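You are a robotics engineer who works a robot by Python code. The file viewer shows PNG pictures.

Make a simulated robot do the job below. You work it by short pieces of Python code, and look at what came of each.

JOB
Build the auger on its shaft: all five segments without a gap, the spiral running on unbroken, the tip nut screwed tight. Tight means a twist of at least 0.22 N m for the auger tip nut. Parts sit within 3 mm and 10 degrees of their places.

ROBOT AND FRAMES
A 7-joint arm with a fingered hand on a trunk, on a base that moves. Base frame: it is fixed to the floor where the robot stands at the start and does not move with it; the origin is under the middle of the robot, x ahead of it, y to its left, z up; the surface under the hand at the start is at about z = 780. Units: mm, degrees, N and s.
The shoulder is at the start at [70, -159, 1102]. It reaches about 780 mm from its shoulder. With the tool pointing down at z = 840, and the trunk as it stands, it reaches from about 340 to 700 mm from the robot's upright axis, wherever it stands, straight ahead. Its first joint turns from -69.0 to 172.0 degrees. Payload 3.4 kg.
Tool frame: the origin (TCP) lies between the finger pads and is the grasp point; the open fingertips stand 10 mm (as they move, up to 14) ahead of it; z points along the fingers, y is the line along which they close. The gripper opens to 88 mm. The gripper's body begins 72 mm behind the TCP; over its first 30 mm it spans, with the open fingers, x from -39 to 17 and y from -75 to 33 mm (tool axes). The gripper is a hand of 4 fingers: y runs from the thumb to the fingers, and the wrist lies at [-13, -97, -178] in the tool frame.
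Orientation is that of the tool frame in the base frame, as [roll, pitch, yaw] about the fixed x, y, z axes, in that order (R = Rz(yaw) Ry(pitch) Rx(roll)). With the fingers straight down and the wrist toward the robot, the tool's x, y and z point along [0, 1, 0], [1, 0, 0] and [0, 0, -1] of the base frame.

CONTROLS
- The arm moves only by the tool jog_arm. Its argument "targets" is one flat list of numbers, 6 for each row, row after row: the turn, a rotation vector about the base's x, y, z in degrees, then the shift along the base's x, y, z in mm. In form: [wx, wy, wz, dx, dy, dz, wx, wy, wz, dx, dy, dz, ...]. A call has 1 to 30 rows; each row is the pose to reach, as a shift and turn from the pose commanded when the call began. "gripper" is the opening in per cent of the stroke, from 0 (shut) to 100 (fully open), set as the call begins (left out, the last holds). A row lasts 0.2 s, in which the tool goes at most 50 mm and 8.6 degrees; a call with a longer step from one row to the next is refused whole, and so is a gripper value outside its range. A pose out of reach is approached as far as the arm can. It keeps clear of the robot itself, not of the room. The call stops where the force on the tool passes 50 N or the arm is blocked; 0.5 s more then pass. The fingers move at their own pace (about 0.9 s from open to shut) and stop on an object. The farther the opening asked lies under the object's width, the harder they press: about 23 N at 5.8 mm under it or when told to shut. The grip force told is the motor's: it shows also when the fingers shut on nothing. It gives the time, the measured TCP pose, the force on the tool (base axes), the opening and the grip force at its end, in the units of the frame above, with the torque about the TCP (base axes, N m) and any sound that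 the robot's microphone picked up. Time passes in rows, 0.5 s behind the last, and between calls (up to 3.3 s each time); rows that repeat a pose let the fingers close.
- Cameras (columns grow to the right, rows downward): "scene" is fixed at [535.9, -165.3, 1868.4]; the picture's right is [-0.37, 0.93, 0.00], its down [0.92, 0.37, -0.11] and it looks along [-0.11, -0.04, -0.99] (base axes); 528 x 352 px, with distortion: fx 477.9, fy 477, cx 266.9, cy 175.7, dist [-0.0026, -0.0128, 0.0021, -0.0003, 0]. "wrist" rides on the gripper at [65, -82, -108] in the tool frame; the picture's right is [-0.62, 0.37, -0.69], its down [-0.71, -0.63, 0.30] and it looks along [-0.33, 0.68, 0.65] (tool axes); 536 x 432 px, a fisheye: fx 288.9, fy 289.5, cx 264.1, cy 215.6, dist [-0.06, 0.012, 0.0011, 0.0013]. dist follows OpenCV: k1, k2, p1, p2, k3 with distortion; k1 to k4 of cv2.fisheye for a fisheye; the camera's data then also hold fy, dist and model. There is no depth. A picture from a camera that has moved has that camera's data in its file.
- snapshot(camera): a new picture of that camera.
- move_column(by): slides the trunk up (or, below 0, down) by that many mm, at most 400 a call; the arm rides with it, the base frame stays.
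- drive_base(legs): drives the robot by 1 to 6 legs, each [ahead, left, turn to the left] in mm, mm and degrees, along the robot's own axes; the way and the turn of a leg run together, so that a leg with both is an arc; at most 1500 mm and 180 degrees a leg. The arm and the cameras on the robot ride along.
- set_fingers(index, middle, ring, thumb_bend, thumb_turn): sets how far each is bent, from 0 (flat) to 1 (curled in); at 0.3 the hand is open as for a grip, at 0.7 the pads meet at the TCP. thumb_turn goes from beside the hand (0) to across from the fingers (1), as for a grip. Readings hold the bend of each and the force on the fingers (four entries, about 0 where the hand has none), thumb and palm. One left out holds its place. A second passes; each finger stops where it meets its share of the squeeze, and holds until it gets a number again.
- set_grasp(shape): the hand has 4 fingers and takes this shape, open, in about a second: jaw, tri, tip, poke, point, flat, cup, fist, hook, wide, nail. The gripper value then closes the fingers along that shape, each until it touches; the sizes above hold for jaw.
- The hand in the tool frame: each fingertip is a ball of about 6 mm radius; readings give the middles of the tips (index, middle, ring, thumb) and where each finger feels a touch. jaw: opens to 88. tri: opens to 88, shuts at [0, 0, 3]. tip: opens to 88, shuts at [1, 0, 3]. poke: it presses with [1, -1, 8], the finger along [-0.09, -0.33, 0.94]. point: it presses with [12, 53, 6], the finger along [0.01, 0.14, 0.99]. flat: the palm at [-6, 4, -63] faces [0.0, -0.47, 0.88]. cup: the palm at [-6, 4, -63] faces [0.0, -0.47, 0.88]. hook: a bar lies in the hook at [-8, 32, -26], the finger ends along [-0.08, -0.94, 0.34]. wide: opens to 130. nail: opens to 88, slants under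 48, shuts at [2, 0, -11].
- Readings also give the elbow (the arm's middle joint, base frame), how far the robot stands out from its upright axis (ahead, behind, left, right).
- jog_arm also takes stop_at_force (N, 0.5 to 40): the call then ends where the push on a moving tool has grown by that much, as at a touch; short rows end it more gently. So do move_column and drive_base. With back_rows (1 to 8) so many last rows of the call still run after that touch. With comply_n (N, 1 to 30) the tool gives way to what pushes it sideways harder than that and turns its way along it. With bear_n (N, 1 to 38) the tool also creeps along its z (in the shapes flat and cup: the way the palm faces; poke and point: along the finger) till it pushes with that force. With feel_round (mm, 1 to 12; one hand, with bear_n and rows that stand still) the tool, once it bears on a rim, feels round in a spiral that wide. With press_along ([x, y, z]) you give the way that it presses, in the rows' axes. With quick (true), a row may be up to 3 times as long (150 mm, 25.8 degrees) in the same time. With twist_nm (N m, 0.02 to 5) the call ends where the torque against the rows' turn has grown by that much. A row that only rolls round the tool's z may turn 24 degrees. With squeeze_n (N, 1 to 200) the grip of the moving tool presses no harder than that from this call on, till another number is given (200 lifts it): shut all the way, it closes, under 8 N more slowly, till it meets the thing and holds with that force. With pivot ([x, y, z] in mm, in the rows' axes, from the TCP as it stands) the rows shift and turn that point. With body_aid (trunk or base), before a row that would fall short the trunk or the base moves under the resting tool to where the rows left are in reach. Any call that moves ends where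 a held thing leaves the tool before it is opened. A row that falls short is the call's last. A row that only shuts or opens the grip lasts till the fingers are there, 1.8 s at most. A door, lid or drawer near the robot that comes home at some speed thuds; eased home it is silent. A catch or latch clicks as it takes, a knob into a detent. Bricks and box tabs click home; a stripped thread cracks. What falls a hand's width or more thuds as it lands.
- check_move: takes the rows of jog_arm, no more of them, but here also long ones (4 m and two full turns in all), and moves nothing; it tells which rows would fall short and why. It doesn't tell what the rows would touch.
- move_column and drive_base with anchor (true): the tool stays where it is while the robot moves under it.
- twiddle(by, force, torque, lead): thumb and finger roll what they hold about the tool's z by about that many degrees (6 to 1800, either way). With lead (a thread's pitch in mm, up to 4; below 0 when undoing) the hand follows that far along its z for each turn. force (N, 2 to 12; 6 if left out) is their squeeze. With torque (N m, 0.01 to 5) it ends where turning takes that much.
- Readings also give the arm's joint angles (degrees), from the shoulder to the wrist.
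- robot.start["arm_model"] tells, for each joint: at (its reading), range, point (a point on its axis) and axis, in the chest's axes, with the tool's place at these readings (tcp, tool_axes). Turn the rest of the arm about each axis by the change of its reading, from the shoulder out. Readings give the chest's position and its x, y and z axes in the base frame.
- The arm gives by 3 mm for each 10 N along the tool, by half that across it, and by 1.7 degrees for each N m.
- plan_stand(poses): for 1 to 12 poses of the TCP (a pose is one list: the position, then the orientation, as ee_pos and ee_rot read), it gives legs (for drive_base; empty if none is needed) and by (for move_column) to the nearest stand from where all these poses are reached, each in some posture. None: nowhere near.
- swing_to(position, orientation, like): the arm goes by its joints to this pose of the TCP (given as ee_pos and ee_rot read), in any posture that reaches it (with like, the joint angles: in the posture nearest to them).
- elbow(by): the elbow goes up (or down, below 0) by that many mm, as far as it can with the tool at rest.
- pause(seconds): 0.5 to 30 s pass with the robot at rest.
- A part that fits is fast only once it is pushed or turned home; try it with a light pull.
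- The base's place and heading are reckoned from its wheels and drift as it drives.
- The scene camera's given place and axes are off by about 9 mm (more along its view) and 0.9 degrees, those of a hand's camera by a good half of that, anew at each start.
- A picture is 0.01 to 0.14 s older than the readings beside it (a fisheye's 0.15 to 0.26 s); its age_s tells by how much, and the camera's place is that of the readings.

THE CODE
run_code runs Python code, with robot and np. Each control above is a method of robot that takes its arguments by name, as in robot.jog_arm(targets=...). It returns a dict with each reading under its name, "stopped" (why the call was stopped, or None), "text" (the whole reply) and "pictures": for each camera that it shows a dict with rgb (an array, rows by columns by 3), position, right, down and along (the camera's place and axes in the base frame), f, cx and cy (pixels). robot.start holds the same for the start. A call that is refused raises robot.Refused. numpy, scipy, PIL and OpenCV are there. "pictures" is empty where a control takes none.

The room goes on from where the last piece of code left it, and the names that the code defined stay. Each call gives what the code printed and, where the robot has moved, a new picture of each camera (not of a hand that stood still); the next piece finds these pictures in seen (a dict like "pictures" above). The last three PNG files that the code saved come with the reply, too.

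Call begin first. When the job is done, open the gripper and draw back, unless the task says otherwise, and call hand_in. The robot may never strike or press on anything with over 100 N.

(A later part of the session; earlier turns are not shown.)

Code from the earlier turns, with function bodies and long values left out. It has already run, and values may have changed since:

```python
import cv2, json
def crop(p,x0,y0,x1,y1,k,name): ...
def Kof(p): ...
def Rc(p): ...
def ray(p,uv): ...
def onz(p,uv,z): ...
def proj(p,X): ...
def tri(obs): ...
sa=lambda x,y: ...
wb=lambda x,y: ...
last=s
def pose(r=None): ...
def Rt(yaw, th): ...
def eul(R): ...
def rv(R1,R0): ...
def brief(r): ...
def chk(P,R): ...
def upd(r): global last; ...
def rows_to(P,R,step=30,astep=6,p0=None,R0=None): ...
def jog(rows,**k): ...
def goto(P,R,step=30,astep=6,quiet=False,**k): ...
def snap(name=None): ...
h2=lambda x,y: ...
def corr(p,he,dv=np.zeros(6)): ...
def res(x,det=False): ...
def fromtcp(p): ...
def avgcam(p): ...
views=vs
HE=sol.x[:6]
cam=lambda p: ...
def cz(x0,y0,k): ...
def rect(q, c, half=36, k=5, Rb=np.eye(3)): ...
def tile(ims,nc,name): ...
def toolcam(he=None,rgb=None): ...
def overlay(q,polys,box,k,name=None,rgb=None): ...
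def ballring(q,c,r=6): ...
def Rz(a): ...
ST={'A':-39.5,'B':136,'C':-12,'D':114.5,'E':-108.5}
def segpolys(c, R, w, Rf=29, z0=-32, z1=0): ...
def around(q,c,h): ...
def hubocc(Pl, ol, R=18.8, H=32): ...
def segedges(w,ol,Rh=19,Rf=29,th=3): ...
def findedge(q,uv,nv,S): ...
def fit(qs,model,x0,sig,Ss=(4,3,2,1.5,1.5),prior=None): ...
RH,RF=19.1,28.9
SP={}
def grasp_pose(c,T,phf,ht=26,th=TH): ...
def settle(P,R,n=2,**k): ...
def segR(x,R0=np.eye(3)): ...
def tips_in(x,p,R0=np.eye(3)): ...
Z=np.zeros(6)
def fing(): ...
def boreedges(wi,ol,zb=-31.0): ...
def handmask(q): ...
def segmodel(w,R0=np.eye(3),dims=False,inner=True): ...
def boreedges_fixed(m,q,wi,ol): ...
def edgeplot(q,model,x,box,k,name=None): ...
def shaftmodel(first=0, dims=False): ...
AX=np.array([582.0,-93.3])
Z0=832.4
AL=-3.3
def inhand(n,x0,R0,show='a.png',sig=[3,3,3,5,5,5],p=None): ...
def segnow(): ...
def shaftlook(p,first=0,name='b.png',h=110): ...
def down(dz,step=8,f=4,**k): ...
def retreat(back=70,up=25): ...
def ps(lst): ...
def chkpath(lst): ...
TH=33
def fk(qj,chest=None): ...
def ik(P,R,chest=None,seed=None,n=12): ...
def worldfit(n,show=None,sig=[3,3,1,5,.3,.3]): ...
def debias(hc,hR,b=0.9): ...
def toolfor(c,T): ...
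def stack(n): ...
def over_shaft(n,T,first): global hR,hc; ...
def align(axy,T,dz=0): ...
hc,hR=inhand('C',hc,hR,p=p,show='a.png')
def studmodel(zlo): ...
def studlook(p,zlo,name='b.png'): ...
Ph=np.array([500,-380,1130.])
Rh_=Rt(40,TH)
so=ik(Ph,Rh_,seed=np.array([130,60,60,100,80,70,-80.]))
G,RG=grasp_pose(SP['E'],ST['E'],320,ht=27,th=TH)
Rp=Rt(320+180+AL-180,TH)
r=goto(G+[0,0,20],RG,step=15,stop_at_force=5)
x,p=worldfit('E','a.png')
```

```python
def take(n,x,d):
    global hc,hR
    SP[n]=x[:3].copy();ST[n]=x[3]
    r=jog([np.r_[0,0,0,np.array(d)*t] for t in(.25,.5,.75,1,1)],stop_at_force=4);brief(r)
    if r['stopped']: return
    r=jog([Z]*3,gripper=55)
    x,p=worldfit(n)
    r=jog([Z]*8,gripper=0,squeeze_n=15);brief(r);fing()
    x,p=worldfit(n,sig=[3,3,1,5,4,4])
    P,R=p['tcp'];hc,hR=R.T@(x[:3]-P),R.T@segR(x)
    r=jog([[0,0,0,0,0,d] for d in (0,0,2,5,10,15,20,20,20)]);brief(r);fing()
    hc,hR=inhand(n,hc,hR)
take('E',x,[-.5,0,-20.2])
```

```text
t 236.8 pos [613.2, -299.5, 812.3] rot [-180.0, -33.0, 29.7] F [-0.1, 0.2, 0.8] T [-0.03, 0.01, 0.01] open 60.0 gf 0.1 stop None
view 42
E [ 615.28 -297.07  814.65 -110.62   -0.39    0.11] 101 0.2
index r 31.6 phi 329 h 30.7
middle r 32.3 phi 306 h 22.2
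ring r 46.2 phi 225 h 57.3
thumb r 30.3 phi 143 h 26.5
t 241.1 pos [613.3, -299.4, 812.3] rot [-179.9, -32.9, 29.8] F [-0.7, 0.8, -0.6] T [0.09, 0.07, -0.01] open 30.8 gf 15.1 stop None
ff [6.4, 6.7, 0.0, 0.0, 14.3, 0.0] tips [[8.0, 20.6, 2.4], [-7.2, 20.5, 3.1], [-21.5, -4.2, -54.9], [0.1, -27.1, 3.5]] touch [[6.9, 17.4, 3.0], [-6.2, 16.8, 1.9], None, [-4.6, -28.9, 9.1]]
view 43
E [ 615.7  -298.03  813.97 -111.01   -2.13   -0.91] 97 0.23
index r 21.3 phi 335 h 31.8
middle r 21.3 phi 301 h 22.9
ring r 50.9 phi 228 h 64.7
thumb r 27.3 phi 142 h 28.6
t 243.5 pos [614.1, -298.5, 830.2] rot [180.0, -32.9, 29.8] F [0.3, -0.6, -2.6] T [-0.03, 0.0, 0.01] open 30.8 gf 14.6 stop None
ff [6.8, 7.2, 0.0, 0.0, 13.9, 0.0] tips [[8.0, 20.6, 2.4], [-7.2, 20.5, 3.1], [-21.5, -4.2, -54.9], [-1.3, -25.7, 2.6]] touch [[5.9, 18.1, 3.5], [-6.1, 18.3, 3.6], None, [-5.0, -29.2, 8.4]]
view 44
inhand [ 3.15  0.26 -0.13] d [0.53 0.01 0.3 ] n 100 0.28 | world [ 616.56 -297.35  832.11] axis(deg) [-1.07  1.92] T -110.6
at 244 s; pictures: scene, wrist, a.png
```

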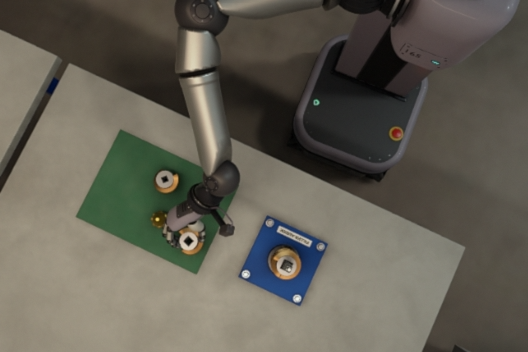

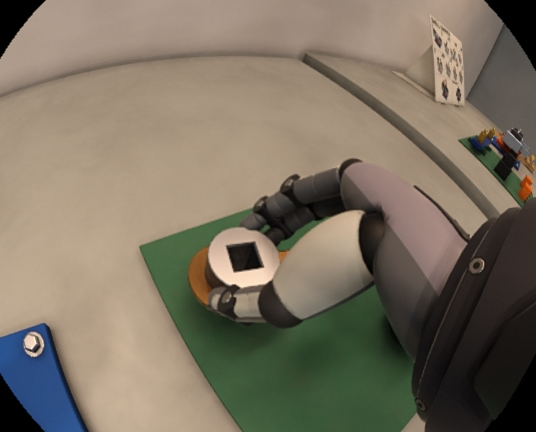

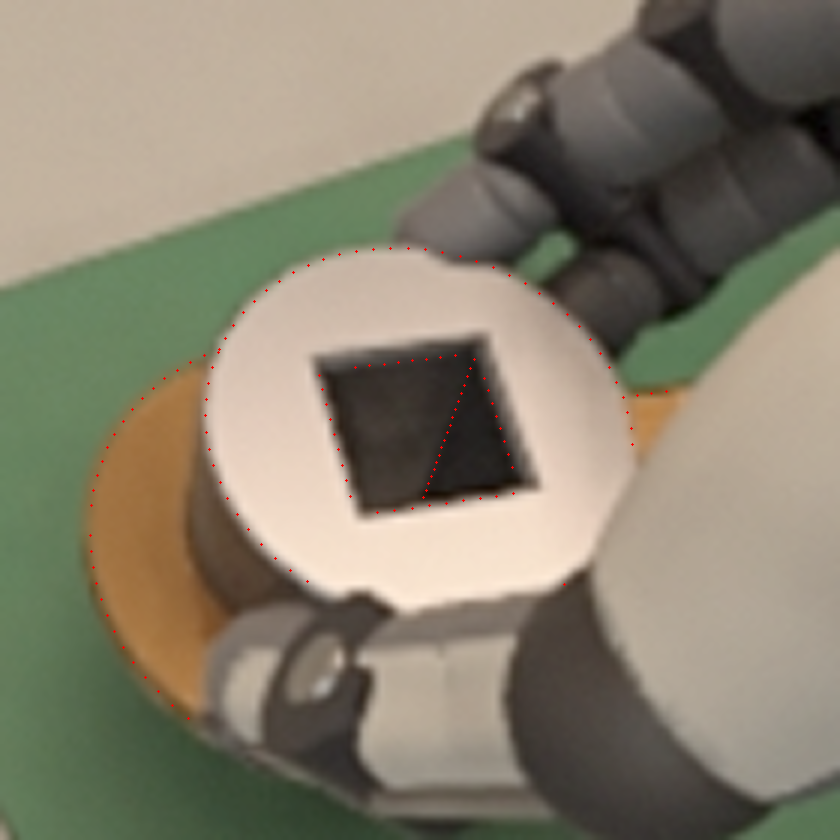

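```python
r=down(14,step=5);r=down(7,step=1,f=3);upd(robot.pause(seconds=.5));brief(last);print(last.get('mean force'))
r=jog([Z]*4,gripper=62);brief(r)
x,p=worldfit('E');SP['E']=x[:3].copy();ST['E']=x[3]
```

```text
t 245.2 pos [614.4, -298.8, 818.2] rot [180.0, -32.8, 29.9] F [-0.5, 0.3, -3.9] T [-0.02, 0.0, 0.01] open 30.8 gf 14.5 stop None
t 247.4 pos [615.0, -298.8, 813.0] rot [180.0, -32.9, 29.8] F [-0.4, -0.6, -1.8] T [-0.02, 0.01, 0.02] open 30.3 gf 14.9 stop stopped in row 7: the force on the tool changed by as much as was asked; the commanded pose now lies on the row's line, as far along as the tool got
t 247.9 pos [614.9, -298.7, 813.2] rot [180.0, -32.9, 29.9] F [0.0, -0.4, -2.3] T [-0.03, -0.01, -0.03] open 30.3 gf 15.0 stop None
[-0.09, -0.13, -2.2]
t 249.7 pos [614.0, -298.5, 813.6] rot [-180.0, -33.1, 29.8] F [0.4, 0.7, -0.1] T [0.01, 0.02, 0.0] open 56.9 gf 0.1 stop None
view 45
E [ 616.29 -297.96  815.4  -110.27   -0.4     0.02] 107 0.18
index r 33.1 phi 331 h 31.1
middle r 33.2 phi 308 h 22.8
ring r 45.8 phi 222 h 56.9
thumb r 34.5 phi 141 h 28.3
at 250 s; pictures: scene, wrist
```

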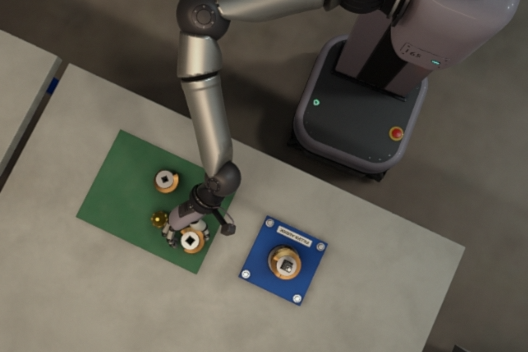

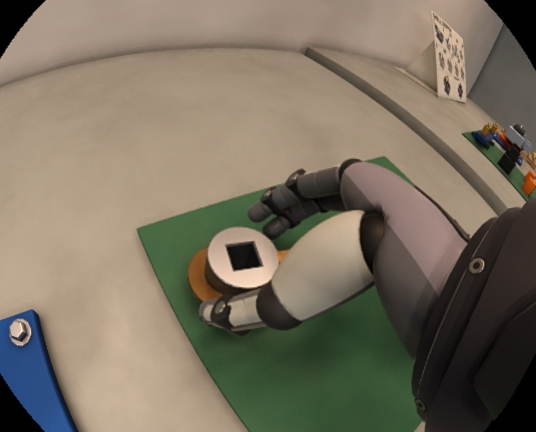

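```python
r=jog([[0,0,-3,.3,.2,0]]*2)
take('E',x,[0,0,-.1])
```

```text
t 252.1 pos [614.4, -298.9, 813.1] rot [-179.9, -32.9, 27.2] F [-0.5, 0.1, -0.6] T [0.0, 0.02, 0.0] open 56.6 gf 0.1 stop None
view 46
E [ 615.42 -298.42  815.06 -109.64   -0.33    0.11] 98 0.19
index r 31.3 phi 330 h 30.8
middle r 30.4 phi 308 h 23.2
ring r 44.1 phi 219 h 57.9
thumb r 30.7 phi 137 h 28.1
t 256.4 pos [614.4, -299.2, 812.6] rot [-179.9, -32.9, 27.2] F [2.0, -0.2, 0.3] T [-0.04, -0.02, 0.01] open 31.2 gf 15.2 stop None
ff [7.5, 7.2, 0.0, 0.1, 14.7, 0.0] tips [[8.2, 20.8, 3.3], [-7.0, 21.8, 3.4], [-21.1, -5.4, -54.2], [1.5, -22.8, 1.2]] touch [[7.0, 18.2, 1.9], [-7.3, 18.1, 3.4], None, [0.3, -21.1, 2.0]]
view 47
E [ 616.06 -299.21  813.41 -109.97   -1.72   -1.15] 99 0.24
index r 21.3 phi 337 h 32.1
middle r 21.4 phi 303 h 23.8
ring r 49.7 phi 223 h 65.6
thumb r 23.6 phi 136 h 31.9
t 258.8 pos [613.9, -298.4, 832.4] rot [-179.9, -32.9, 27.2] F [0.2, -0.1, -2.9] T [0.0, 0.04, 0.02] open 31.2 gf 14.9 stop None
ff [7.2, 7.2, 0.1, 0.0, 14.1, 0.0] tips [[8.2, 20.8, 3.3], [-7.0, 21.8, 3.4], [-22.1, -3.8, -54.9], [-0.2, -22.4, 2.1]] touch [[7.8, 18.1, 2.5], [-7.3, 18.8, 4.2], None, [0.6, -20.6, 1.2]]
view 48
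inhand [ 2.5  -0.36 -2.06] d [ 1.66 -0.82  2.41] n 103 0.22 | world [ 614.61 -297.64  835.69] axis(deg) [-1.21 -0.82] T -108.3
at 259 s; pictures: scene, wrist, a.png
```

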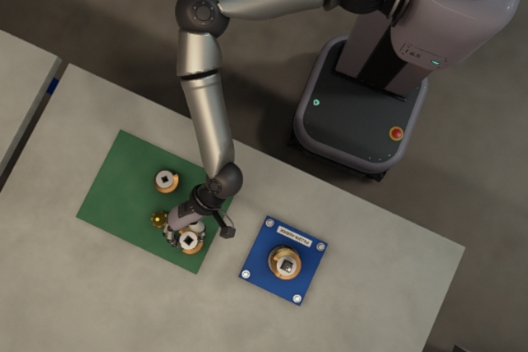

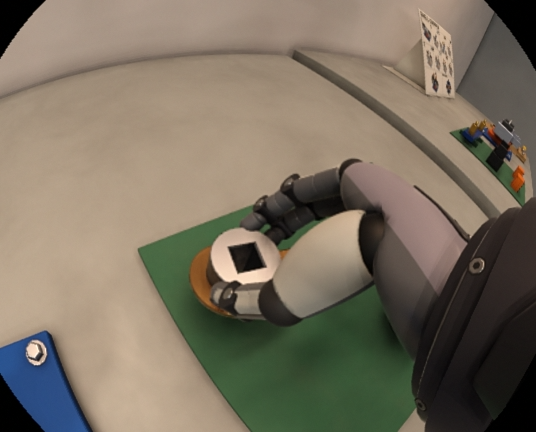

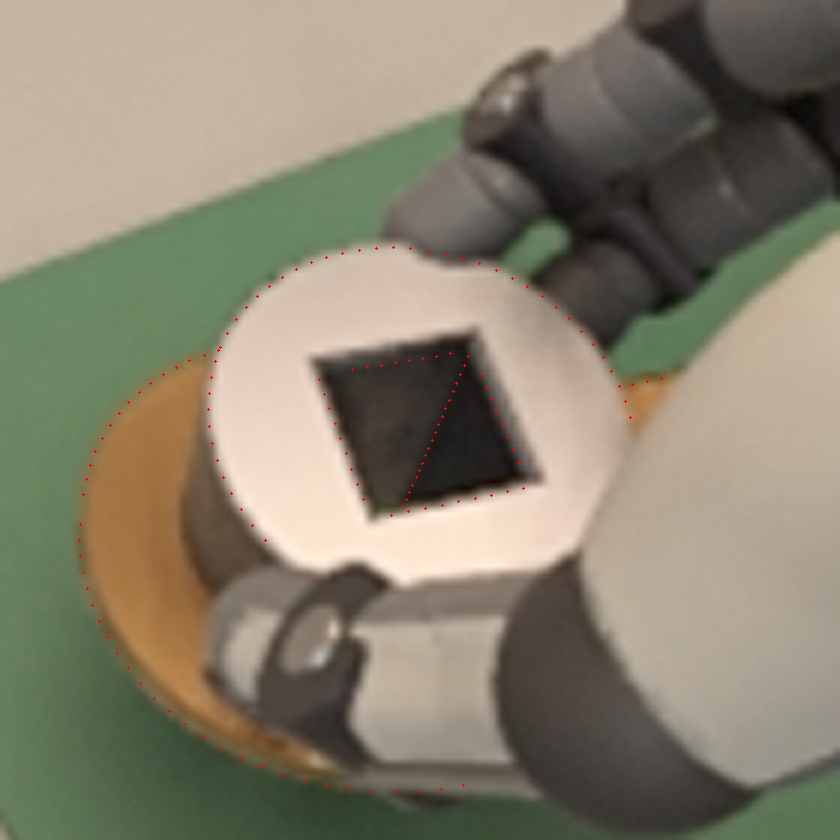

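```python
P0,R0=pose();r=goto([*P0[:2],960],R0,step=25);print(last['trunk travel left (down, up)'],last['chest position'])
r=upd(robot.move_column(by=90));brief(r);print(last['chest position'])
over_shaft('E',AL-180,3)
```

```text
t 261.1 pos [615.6, -300.2, 959.0] rot [-179.9, -32.9, 27.4] F [-1.0, 0.5, -3.1] T [0.01, 0.01, 0.01] open 31.2 gf 14.9 stop None
[-713.0, 127.0] [1.0, -2.4, 1090.6]
t 262.6 pos [614.8, -300.3, 1049.3] rot [-179.9, -32.9, 27.4] F [-0.6, 0.9, -2.2] T [0.01, -0.01, 0.0] open 31.2 gf 15.3 stop None
[1.3, -1.0, 1177.6]
[ 580.99  -92.79 1066.94] [178.84 -31.54 -47.15] every row is in reach
t 263.9 pos [614.2, -298.8, 1071.7] rot [-179.9, -32.9, 27.3] F [0.0, -0.2, -2.1] T [0.02, 0.0, 0.01] open 31.2 gf 14.8 stop None
t 268.4 pos [580.5, -91.9, 1066.8] rot [178.8, -31.6, -47.4] F [-0.4, -0.6, -3.3] T [0.01, 0.0, 0.0] open 30.3 gf 14.5 stop None
view 49
inhand [ 2.07 -0.27 -1.54] d [ 0.62  0.2  -0.33] n 98 0.21 | world [ 581.37  -92.   1069.09] axis(deg) [0.93 0.91] T 177.0
t 270.4 pos [582.1, -93.3, 1050.5] rot [178.8, -31.6, -47.4] F [-0.6, 0.0, -3.0] T [0.01, -0.03, 0.0] open 30.3 gf 15.6 stop None
t 272.0 pos [579.9, -95.1, 1049.9] rot [179.3, -31.7, -48.3] F [-0.8, 0.4, -2.4] T [0.02, 0.02, -0.02] open 30.3 gf 15.5 stop None
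view 50
inhand [ 2.05 -0.28 -1.52] d [-0.42  0.12 -0.18] n 104 0.28 | world [ 580.76  -95.51 1051.77] axis(deg) [0.74 0.8 ] T 176.0
shaft [580.15 -96.12 832.9   -3.29] {'n': 24, 'med': 0.4, 'sd': array([0.32, 0.34, 0.97, 0.49])}
[107.2, -7.4, 45.8, 41.3, 106.0, 112.8, 2.3] [337.3, -99.8, 1242.7]
ff [7.0, 8.4, 0.0, 0.0, 14.7, 0.0] tips [[6.5, 21.2, 2.8], [-7.0, 21.8, 3.4], [-22.1, -3.1, -55.1], [-0.1, -22.9, 1.6]] touch [[5.8, 17.9, 3.6], [-6.5, 17.8, 2.2], None, [-0.5, -20.5, 2.3]]
seg top [ 580.76  -95.51 1051.77] bottom [ 580.34  -95.96 1019.77] axis [0.74 0.8 ] T 176.0 F [0.08, -0.02, -2.65]
at 273 s; pictures: scene, wrist, b.png
```

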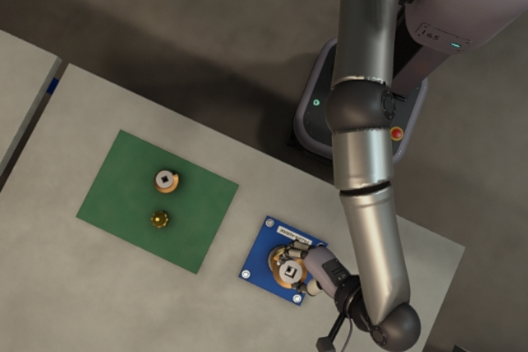

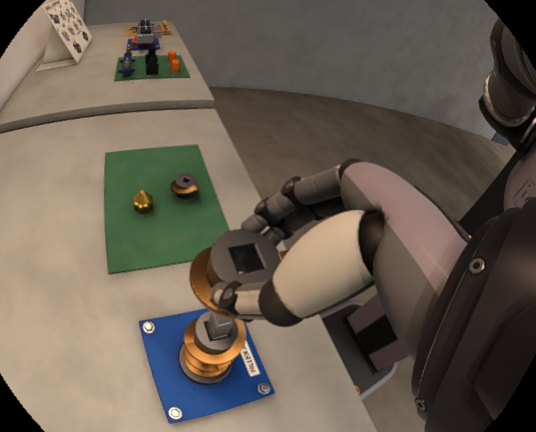

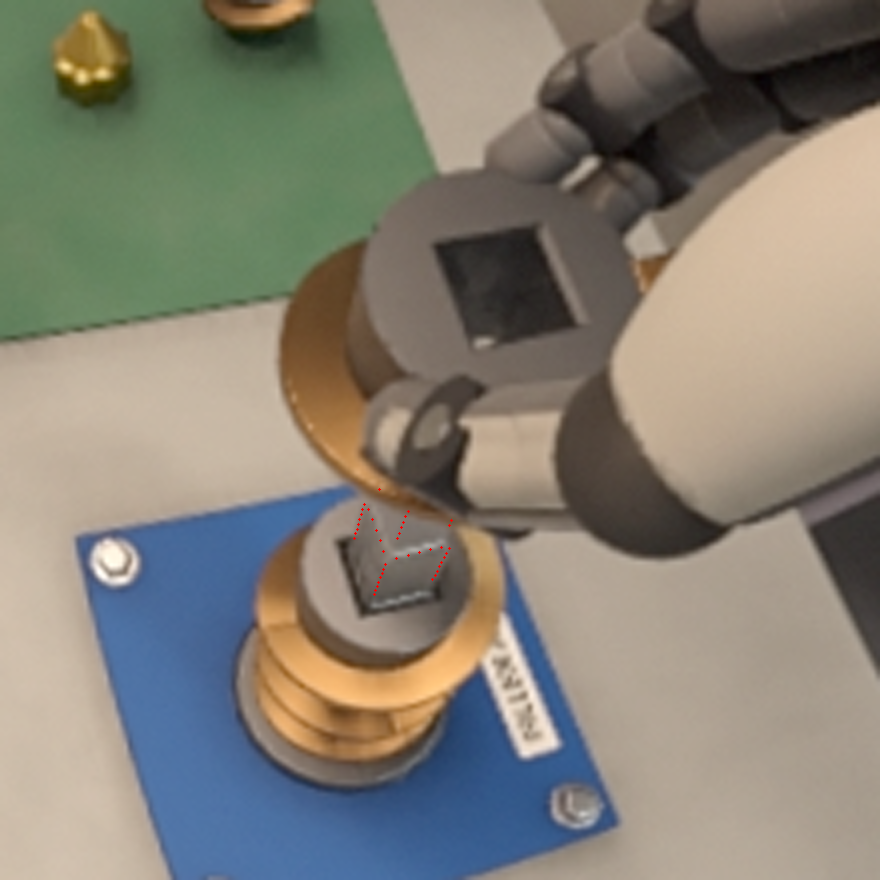

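```python
r=down(53,step=4,f=4)
p=snap();hc,hR=inhand('E',hc,hR,p=p,show='a.png');fing();segnow();print(last['joint angles'])
```

```text
t 275.8 pos [581.7, -93.3, 997.3] rot [179.3, -31.7, -48.3] F [0.4, -0.3, -2.6] T [-0.02, 0.0, 0.02] open 30.3 gf 15.2 stop None
view 51
inhand [ 2.32 -0.69 -2.1 ] d [-4.26 -0.74  0.14] n 111 0.25 | world [ 582.82  -93.38 1000.  ] axis(deg) [0.55 0.07] T 171.7
ff [6.7, 8.1, 0.0, 0.1, 14.5, 0.0] tips [[7.0, 21.0, 4.0], [-7.0, 21.8, 3.4], [-22.1, -3.1, -55.1], [-0.1, -22.9, 1.6]] touch [[6.8, 17.6, 2.4], [-7.4, 18.4, 3.0], None, [-1.1, -19.4, 2.1]]
seg top [ 582.82  -93.38 1000.  ] bottom [582.51 -93.42 968.  ] axis [0.55 0.07] T 171.7 F [-0.14, -0.24, -2.24]
[101.4, -7.9, 44.7, 40.5, 104.8, 108.9, 5.2]
at 276 s; pictures: scene, wrist, a.png
```

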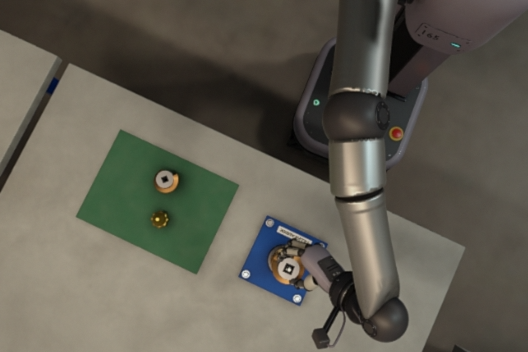

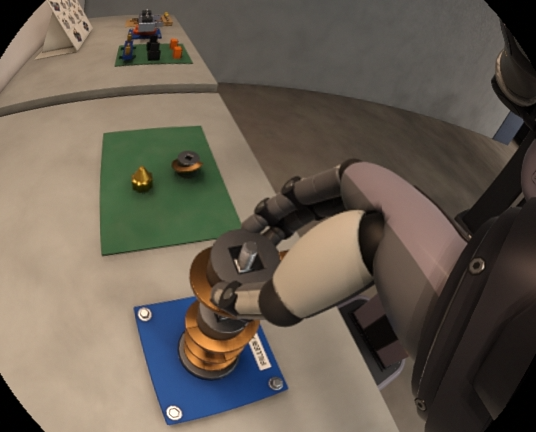

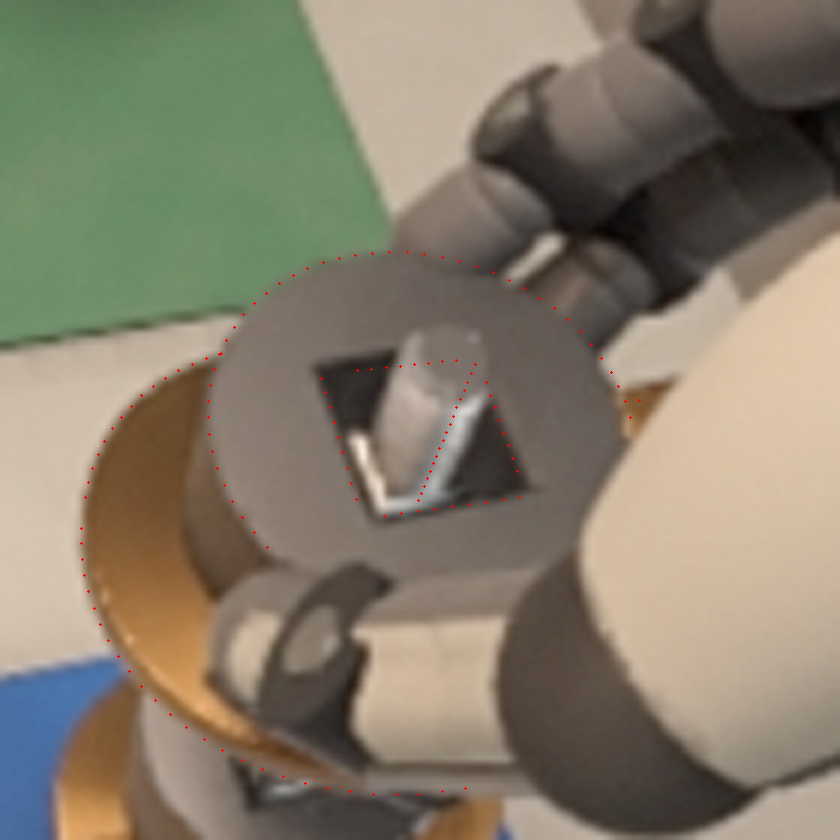

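```python
q=toolcam(rgb=p['rgb']);b=around(q,hc,70);f=cz(b[0],b[1],6);qw=corr(fromtcp(p),HE)
print(onz(qw,f(445,358),1009.2))
hR=hR@Rz(3.5)
r=down(43,step=2,f=5);upd(robot.pause(seconds=.5));segnow();fing()
```

```text
[[ 582.96  -94.37 1009.2 ]]
t 281.4 pos [581.1, -94.0, 958.7] rot [179.3, -31.7, -48.3] F [0.1, -0.6, -1.3] T [0.0, 0.02, 0.0] open 29.9 gf 15.0 stop stopped in row 22: the force on the tool changed by as much as was asked; the commanded pose now lies on the row's line, as far along as the tool got
seg top [582.32 -94.18 961.7 ] bottom [582.01 -94.22 929.7 ] axis [0.55 0.07] T 175.2 F [0.76, 0.3, -1.41]
ff [6.5, 7.9, 0.0, 0.0, 15.2, 0.1] tips [[8.1, 20.5, 4.1], [-8.0, 21.2, 2.5], [-22.1, -3.1, -55.1], [1.7, -24.0, 3.5]] touch [[6.7, 17.8, 3.1], [-6.5, 18.1, 3.2], None, [-0.1, -20.2, 1.7]]
at 282 s; pictures: scene, wrist
```

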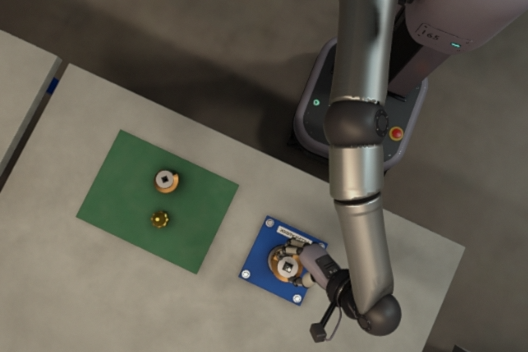

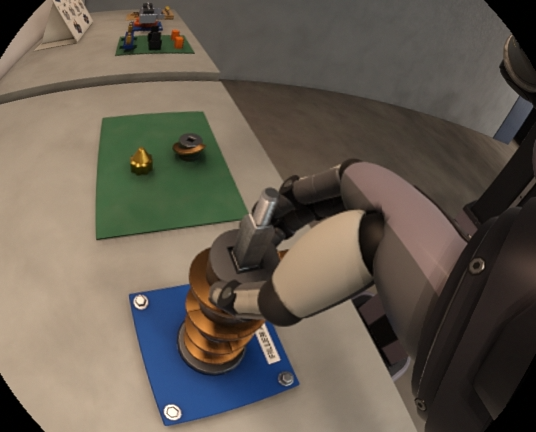

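```python
r=down(3,step=.7,f=5);upd(robot.pause(seconds=.5));segnow()
r=jog([Z]*5,gripper=72);brief(r);fing()
retreat(65,30)
r=goto([480,-60,1000],Rt(-10,35),step=20)
r=goto([490,-150,965],Rt(35,45),step=20)
p=snap();q=cam(p)
b=around(q,[*AX,915],100);tile([overlay(q,[],b,4),overlay(q,stack(4),b,4)],2,'a.png')
print(last['joint angles'],last['chest position'])
G,RG=grasp_pose(SP['B'],ST['B'],116,ht=27.5,th=22);Rp=Rt(116+180+AL-270,22);print(eul(RG),eul(Rp))
```

```text
t 283.6 pos [581.0, -94.1, 958.4] rot [179.3, -31.7, -48.3] F [1.5, -0.6, 1.9] T [0.01, -0.01, 0.01] open 30.4 gf 15.1 stop stopped in row 5: the force on the tool changed by as much as was asked; the commanded pose now lies on the row's line, as far along as the tool got
seg top [582.22 -94.28 961.5 ] bottom [581.91 -94.32 929.5 ] axis [0.55 0.07] T 175.2 F [1.64, -0.43, 1.15]
t 286.1 pos [580.8, -93.9, 958.5] rot [179.3, -31.7, -48.3] F [-0.6, -0.9, -0.6] T [0.0, -0.01, 0.0] open 65.3 gf 0.0 stop None
ff [0.0, 0.1, 0.0, 0.1, 0.0, 0.0] tips [[6.4, 38.2, 4.5], [-6.8, 37.3, 2.6], [-21.2, -6.3, -46.4], [0.0, -38.9, 2.7]] touch None
t 289.8 pos [537.5, -45.2, 989.2] rot [179.3, -31.7, -48.3] F [-0.7, -0.6, 1.1] T [-0.02, 0.01, 0.03] open 65.3 gf 0.1 stop None
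t 292.6 pos [481.3, -59.5, 999.3] rot [-179.8, -34.7, -9.7] F [0.3, -0.8, -0.1] T [0.0, -0.01, -0.01] open 65.3 gf 0.0 stop None
t 294.9 pos [488.2, -149.6, 964.9] rot [-180.0, -44.9, 35.0] F [-0.8, 0.4, -0.5] T [0.02, 0.0, -0.02] open 65.3 gf 0.0 stop None
view 52
[134.4, 28.3, 14.3, 135.2, 20.1, 61.5, 24.3] [0.4, -1.6, 1180.1]
[-180.    -22.     71.93] [180.  -22.   22.7]
at 295 s; pictures: scene, wrist, a.png
```

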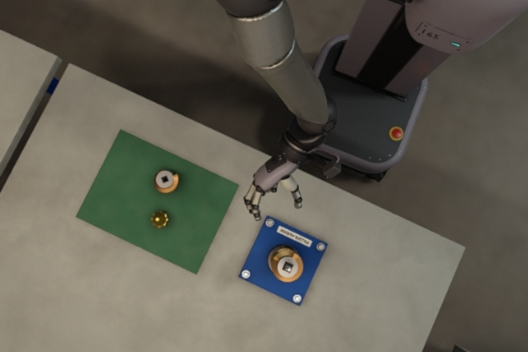

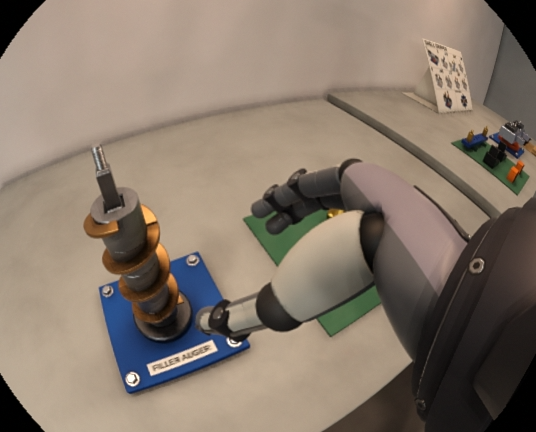

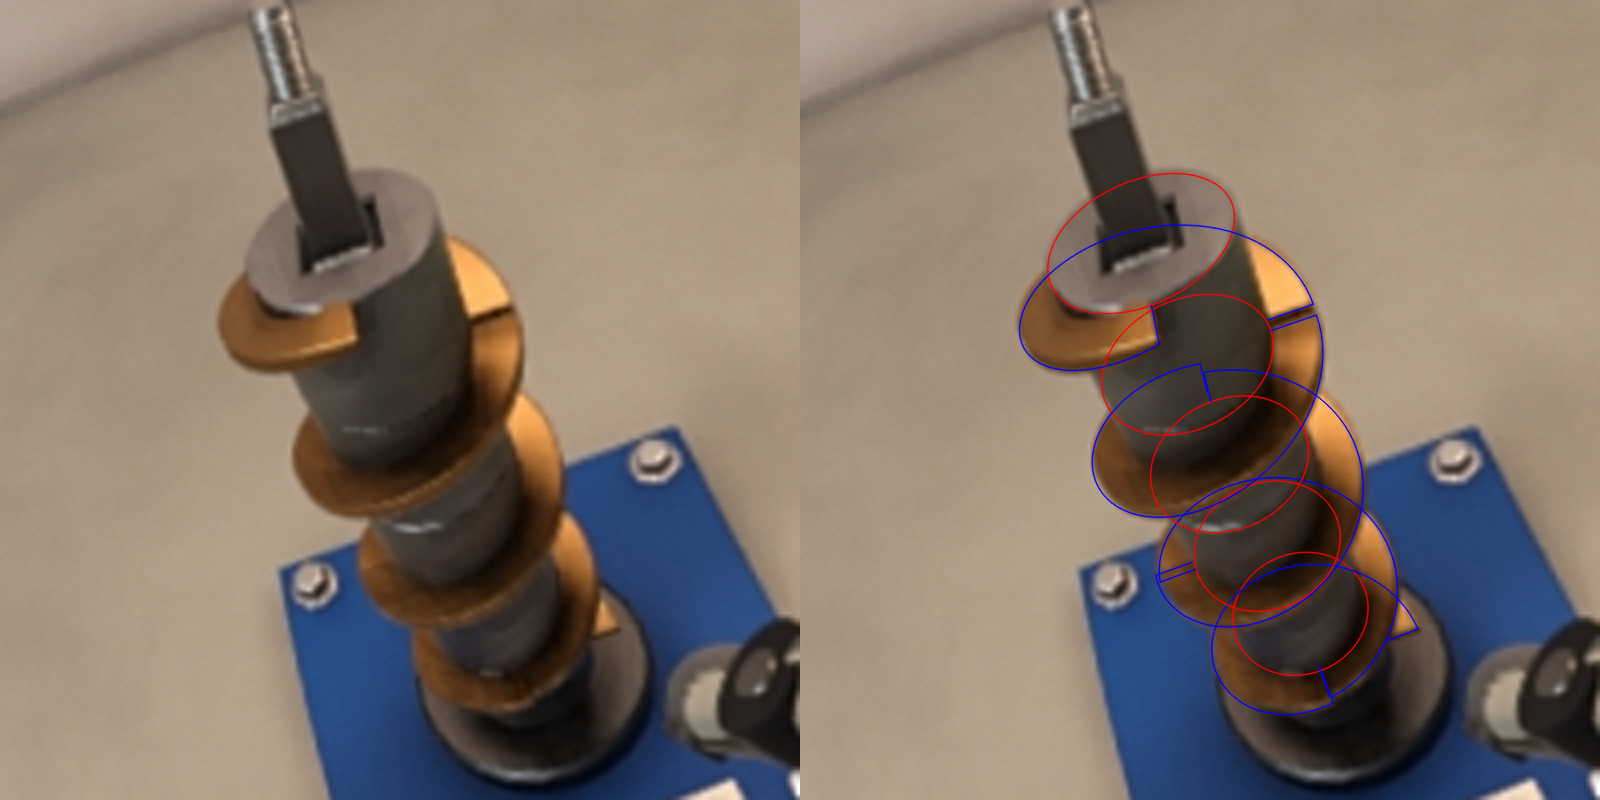

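```python
r=goto([490,-300,1020],Rt(45,30),step=30)
r=upd(robot.move_column(by=-90));brief(r);print(last['joint angles'],last['chest position'])
print(chkpath([(G+[0,0,100],RG),(G,RG),(G+[0,0,255],RG),([*AX,1068],Rp),([*AX,990],Rp)]))
print(ik(G,RG,n=6))
```

```text
t 297.2 pos [490.5, -298.8, 1020.1] rot [-179.8, -30.3, 45.0] F [-0.8, -0.9, -0.4] T [-0.01, -0.03, -0.01] open 65.3 gf 0.0 stop None
t 298.8 pos [489.3, -298.5, 930.6] rot [-180.0, -30.3, 45.1] F [0.3, 0.1, 0.0] T [0.0, -0.01, 0.01] open 65.3 gf 0.0 stop None
[162.4, 29.8, -17.7, 125.2, 11.0, 17.2, 7.3] [0.6, -1.8, 1089.0]
would fall short: row 4 (row 4: the arm would meet the robot's body; short by 109.0 mm and 17.0 degrees; another posture of the arm reaches the last pose; with body_aid the robot looks for a place from which the rows are in reach)
[(array([101.,  84.,  56.,  88., -81., -25.,  24.]), np.float64(0.0), 56, array([ 126., -435., 1085.]))]
at 299 s; pictures: scene, wrist
```

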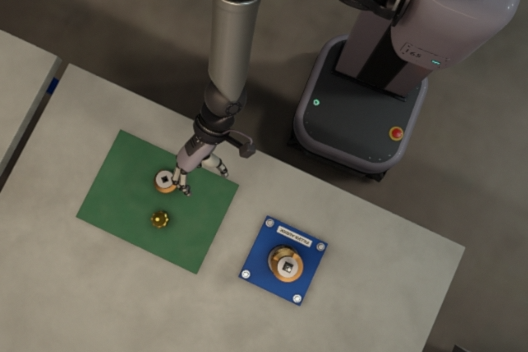

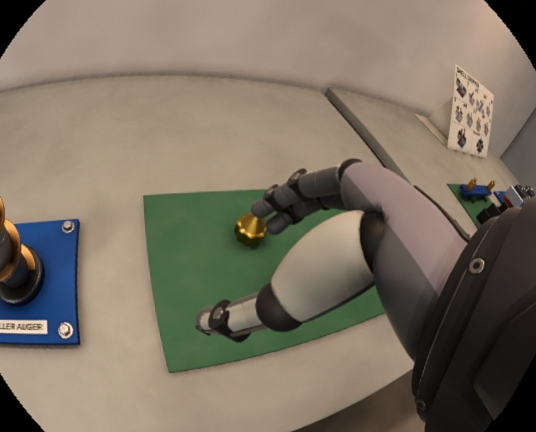

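```python
Ph=np.array([500,-380,1130.]);Rh_=Rt(45,28)
print(chkpath([(Ph,Rh_)]))
r=goto(Ph,Rh_,step=30);print(last['joint angles'])
r=upd(robot.swing_to(position=Ph.tolist(),orientation=eul(Rh_).tolist(),like=[135.5,84.7,77.1,102.5,76.6,79.4,-102.7]));brief(r);print(r['joint angles'],r['elbow'],r['chest position'])
print(chkpath([(G+[0,0,100],RG),(G,RG),(G+[0,0,255],RG),([*AX,1068],Rp),([*AX,990],Rp)]))
```

```text
every row is in reach
t 303.2 pos [502.5, -382.3, 1129.9] rot [-179.9, -27.8, 44.7] F [0.3, 0.1, -0.8] T [0.01, -0.01, -0.02] open 65.3 gf 0.0 stop None
[151.2, -11.0, -58.5, 98.9, -106.4, 51.3, 152.6]
t 308.1 pos [500.3, -380.1, 1130.4] rot [-179.9, -28.0, 44.8] F [-0.8, 0.6, 0.1] T [0.01, 0.02, 0.0] open 65.3 gf 0.2 stop None
[141.3, 82.2, 70.2, 99.4, 79.7, 80.1, -110.2] [115.2, -432.3, 1130.8] [-0.2, -2.0, 1089.1]
every row is in reach
at 308 s; pictures: scene, wrist
```

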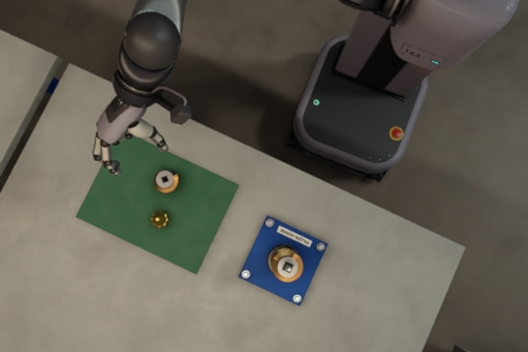

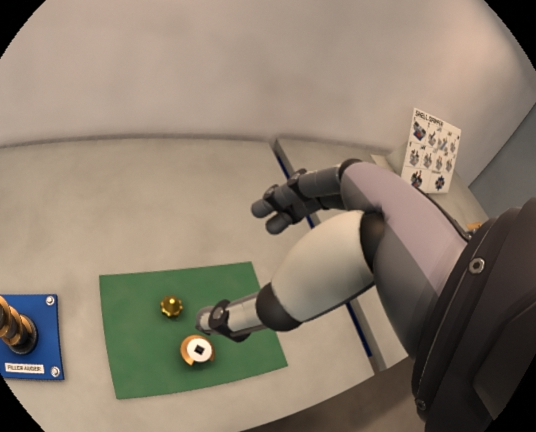

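```python
r=goto(G+[0,0,90],RG,step=35,gripper=68);print(last['joint angles'],last['elbow'])
r=goto(G+[0,0,20],RG,step=15);settle(G+[0,0,20],RG);print(last['joint angles'])
x,p=worldfit('B','a.png')
```

```text
t 310.2 pos [513.3, -399.8, 903.6] rot [-179.9, -21.9, 72.0] F [-0.2, 0.6, 0.7] T [0.0, 0.0, 0.0] open 61.4 gf 0.0 stop None
[124.0, 88.6, 50.9, 93.6, 94.0, 42.9, -151.5] [100.6, -435.0, 1090.8]
t 311.7 pos [513.0, -402.2, 831.8] rot [179.8, -22.2, 71.9] F [0.4, -0.5, 0.5] T [0.02, 0.01, -0.03] open 61.4 gf 0.1 stop None
t 312.9 pos [513.6, -400.0, 832.4] rot [180.0, -21.8, 72.0] F [-0.6, 0.1, -0.4] T [0.03, 0.0, 0.01] open 61.4 gf 0.0 stop None
[116.4, 84.7, 44.1, 90.6, 97.0, 28.5, -153.5]
view 53
B [ 513.16 -399.81  815.2   135.72    0.3    -0.28] 122 0.22
index r 37.4 phi 128 h 49.0
middle r 36.6 phi 109 h 43.1
ring r 36.7 phi 18 h 84.0
thumb r 35.5 phi 294 h 46.2
at 313 s; pictures: scene, wrist, a.png
```

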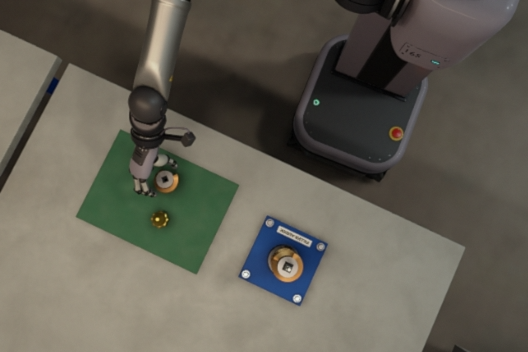

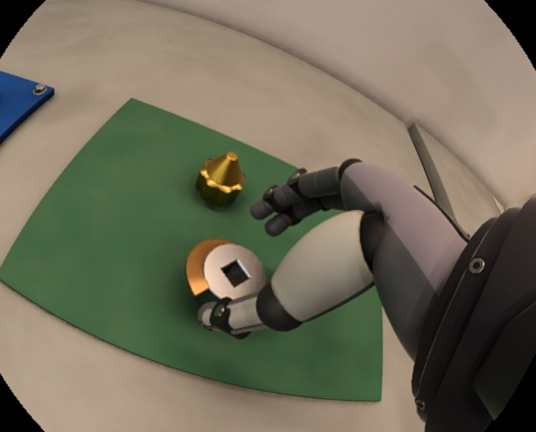

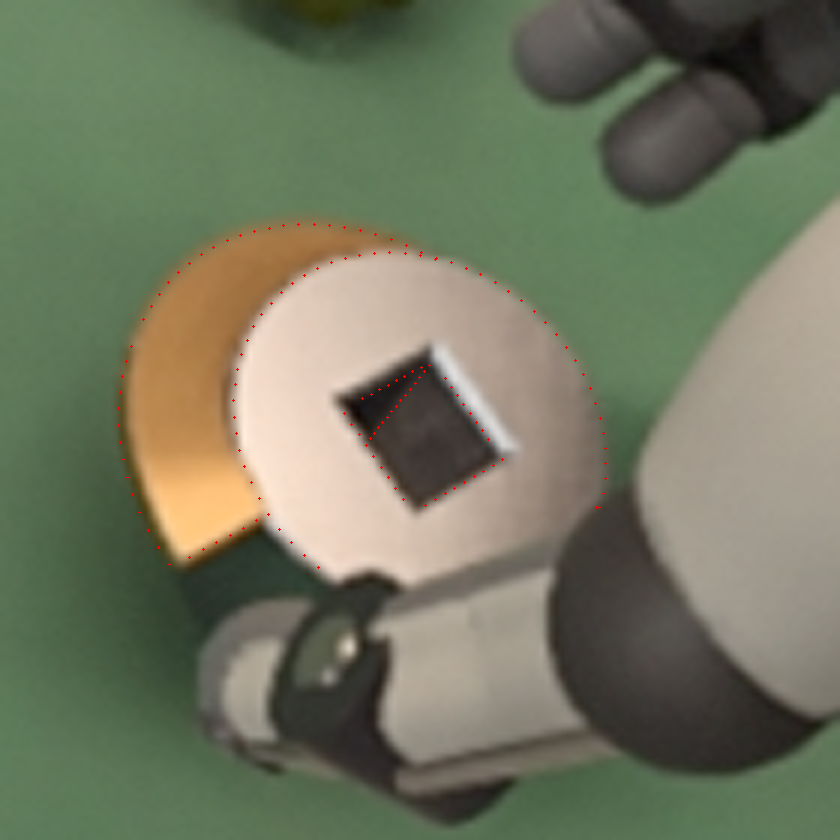

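```python
take('B',x,[-.6,-.6,-18.8])
```

```text
t 314.8 pos [513.7, -401.4, 812.8] rot [179.9, -21.7, 71.9] F [-0.4, -0.2, -0.3] T [0.0, 0.0, -0.01] open 61.4 gf 0.0 stop None
view 54
B [ 513.49 -399.79  816.15  135.62    0.2    -0.28] 106 0.2
index r 31.0 phi 127 h 28.3
middle r 31.3 phi 104 h 23.4
ring r 39.4 phi 18 h 64.4
thumb r 30.5 phi 297 h 26.3
t 319.2 pos [512.3, -402.1, 813.0] rot [179.9, -21.7, 71.9] F [0.6, -0.7, -0.5] T [-0.01, 0.01, -0.01] open 30.2 gf 14.8 stop None
ff [7.6, 7.2, 0.0, 0.0, 14.5, 0.1] tips [[8.4, 20.8, 3.6], [-7.7, 20.4, 3.0], [-20.3, -4.1, -55.0], [0.5, -22.6, 2.0]] touch [[7.8, 18.5, 3.2], [-6.4, 18.2, 2.8], None, [-0.5, -20.7, 3.3]]
view 55
B [ 513.19 -400.2   815.77  135.88    0.68   -0.99] 97 0.19
index r 21.7 phi 135 h 28.6
middle r 21.8 phi 93 h 23.5
ring r 42.5 phi 21 h 73.9
thumb r 22.9 phi 299 h 27.8
t 321.7 pos [513.3, -401.3, 834.2] rot [179.7, -22.0, 72.6] F [-0.5, 0.1, -2.5] T [0.01, 0.03, 0.02] open 30.2 gf 14.7 stop None
ff [7.8, 6.9, 0.0, 0.0, 14.4, 0.0] tips [[8.4, 20.8, 3.6], [-7.7, 20.4, 3.0], [-21.7, -3.7, -55.9], [-0.8, -24.3, 3.1]] touch [[7.0, 17.8, 2.4], [-5.8, 18.1, 4.6], None, [1.9, -20.2, 3.2]]
view 56
inhand [ 3.13 -0.16 -1.41] d [-0.3  -0.69 -0.85] n 103 0.16 | world [ 513.85 -399.08  836.58] axis(deg) [-1.11 -2.01] T 136.2
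at 322 s; pictures: scene, wrist, a.png
```

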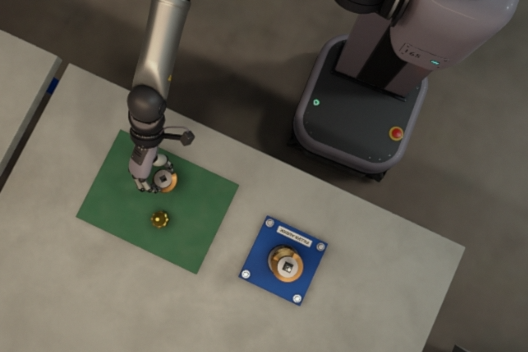

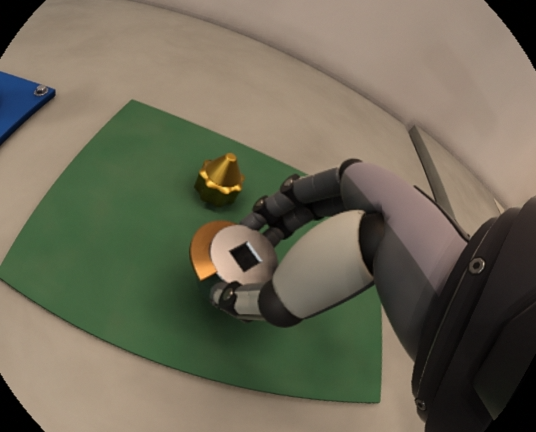

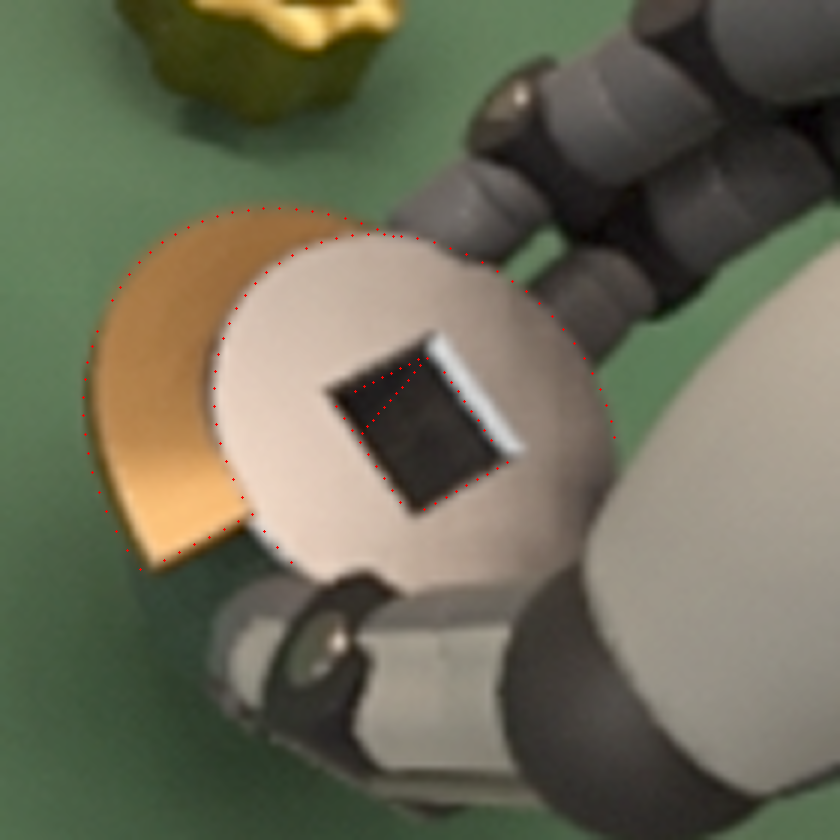

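```python
over_shaft('B',AL-270,4)
def stacklook(p,j,name='c.png',held=True):
    q=corr(fromtcp(p),HE);mk=handmask(q);c=toolcam()
    if held:
      for zz in (0,-16,-32):
        t=np.linspace(0,2*np.pi,30);cv2.fillPoly(mk,[proj(c,hc+np.c_[21*np.cos(t),21*np.sin(t),0*t+zz]@hR.T).astype(np.int32)],1)
    q['mask']=mk
    def m(x,q_,vis):
        ol=x[:3]*0+q['position']-[*AX,Z0+32*j];Ps=[];Ts=[];vs=[]
        for k in (j,j-1,j-2):
            R=Rz(180+x[3]-90*k);o=R.T@(ol+[0,0,32*(j-k)]);P,T=segedges(10,o,RH,RF)
            idx=np.r_[0:72,108:178] if k==j else np.r_[108:178]
            P,T=P[idx],T[idx];v=((o-P)[:,:2]*P[:,:2]).sum(1)>-.3*29*np.hypot(*o[:2]) if k<j else ~hubocc(P,o)
            Ps.append(P@R.T+[x[0],x[1],x[2]+32*k]);Ts.append(T@R.T);vs.append(v)
        return np.vstack(Ps),np.vstack(Ts),np.concatenate(vs)
    x,i=fit([q],m,[*AX,Z0,AL],[2,2,.7,.3],Ss=(4,3,2,1.5));print('stack',x,i)
    if name: edgeplot(q,m,x,np.array(around(q,[*AX,Z0+32*j],70)),6,name)
    return x
sx=stacklook(views[-1],4)
```

```text
[ 579.79  -94.44 1067.62] [179.25 -19.59  23.22] every row is in reach
t 324.7 pos [513.1, -402.0, 1067.2] rot [179.7, -22.0, 72.6] F [0.2, -0.1, -2.6] T [-0.02, -0.01, 0.02] open 29.6 gf 15.0 stop None
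t 329.1 pos [580.8, -94.3, 1068.6] rot [179.1, -19.3, 22.9] F [0.2, 0.5, -2.5] T [-0.01, -0.01, 0.02] open 29.5 gf 15.3 stop None
view 57
inhand [ 2.55 -0.25 -0.93] d [-0.65 -1.17  0.32] n 106 0.19 | world [ 582.53  -93.43 1070.32] axis(deg) [-1.13  1.51] T 85.7
t 330.9 pos [579.7, -93.8, 1052.0] rot [-179.7, -18.8, 23.5] F [-0.1, -0.3, -3.3] T [-0.03, -0.01, 0.0] open 29.6 gf 15.3 stop None
t 332.2 pos [583.0, -94.9, 1050.9] rot [179.8, -18.7, 23.7] F [0.0, 0.1, -3.7] T [-0.01, 0.03, -0.01] open 29.6 gf 14.5 stop None
view 58
inhand [ 2.87 -0.32 -1.02] d [-0.97  0.02 -0.24] n 107 0.22 | world [ 585.26  -93.55 1052.89] axis(deg) [-0.42  0.85] T 85.8
shaft [582.08 -92.86 832.4   -3.26] {'n': 10, 'med': 0.61, 'sd': array([0.36, 1.86, 1.  , 0.5 ])}
[127.9, 24.7, 61.9, 89.4, 83.7, 88.6, -50.2] [288.0, -252.6, 1239.6]
ff [7.9, 6.8, 0.0, 0.1, 14.4, 0.0] tips [[6.7, 20.8, 2.7], [-7.7, 20.4, 3.0], [-21.7, -3.7, -55.9], [0.5, -24.2, 3.3]] touch [[7.1, 18.2, 3.0], [-6.4, 16.8, 2.6], None, [-0.2, -20.0, 2.8]]
seg top [ 585.26  -93.55 1052.89] bottom [ 585.49  -94.03 1020.89] axis [-0.42  0.85] T 85.8 F [0.12, 0.05, -2.66]
stack [583.13 -95.27 832.32  -3.32] {'n': 156, 'med': 0.37, 'sd': array([0.08, 0.15, 0.51, 0.3 ])}
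at 333 s; pictures: scene, wrist, b.png, c.png
```

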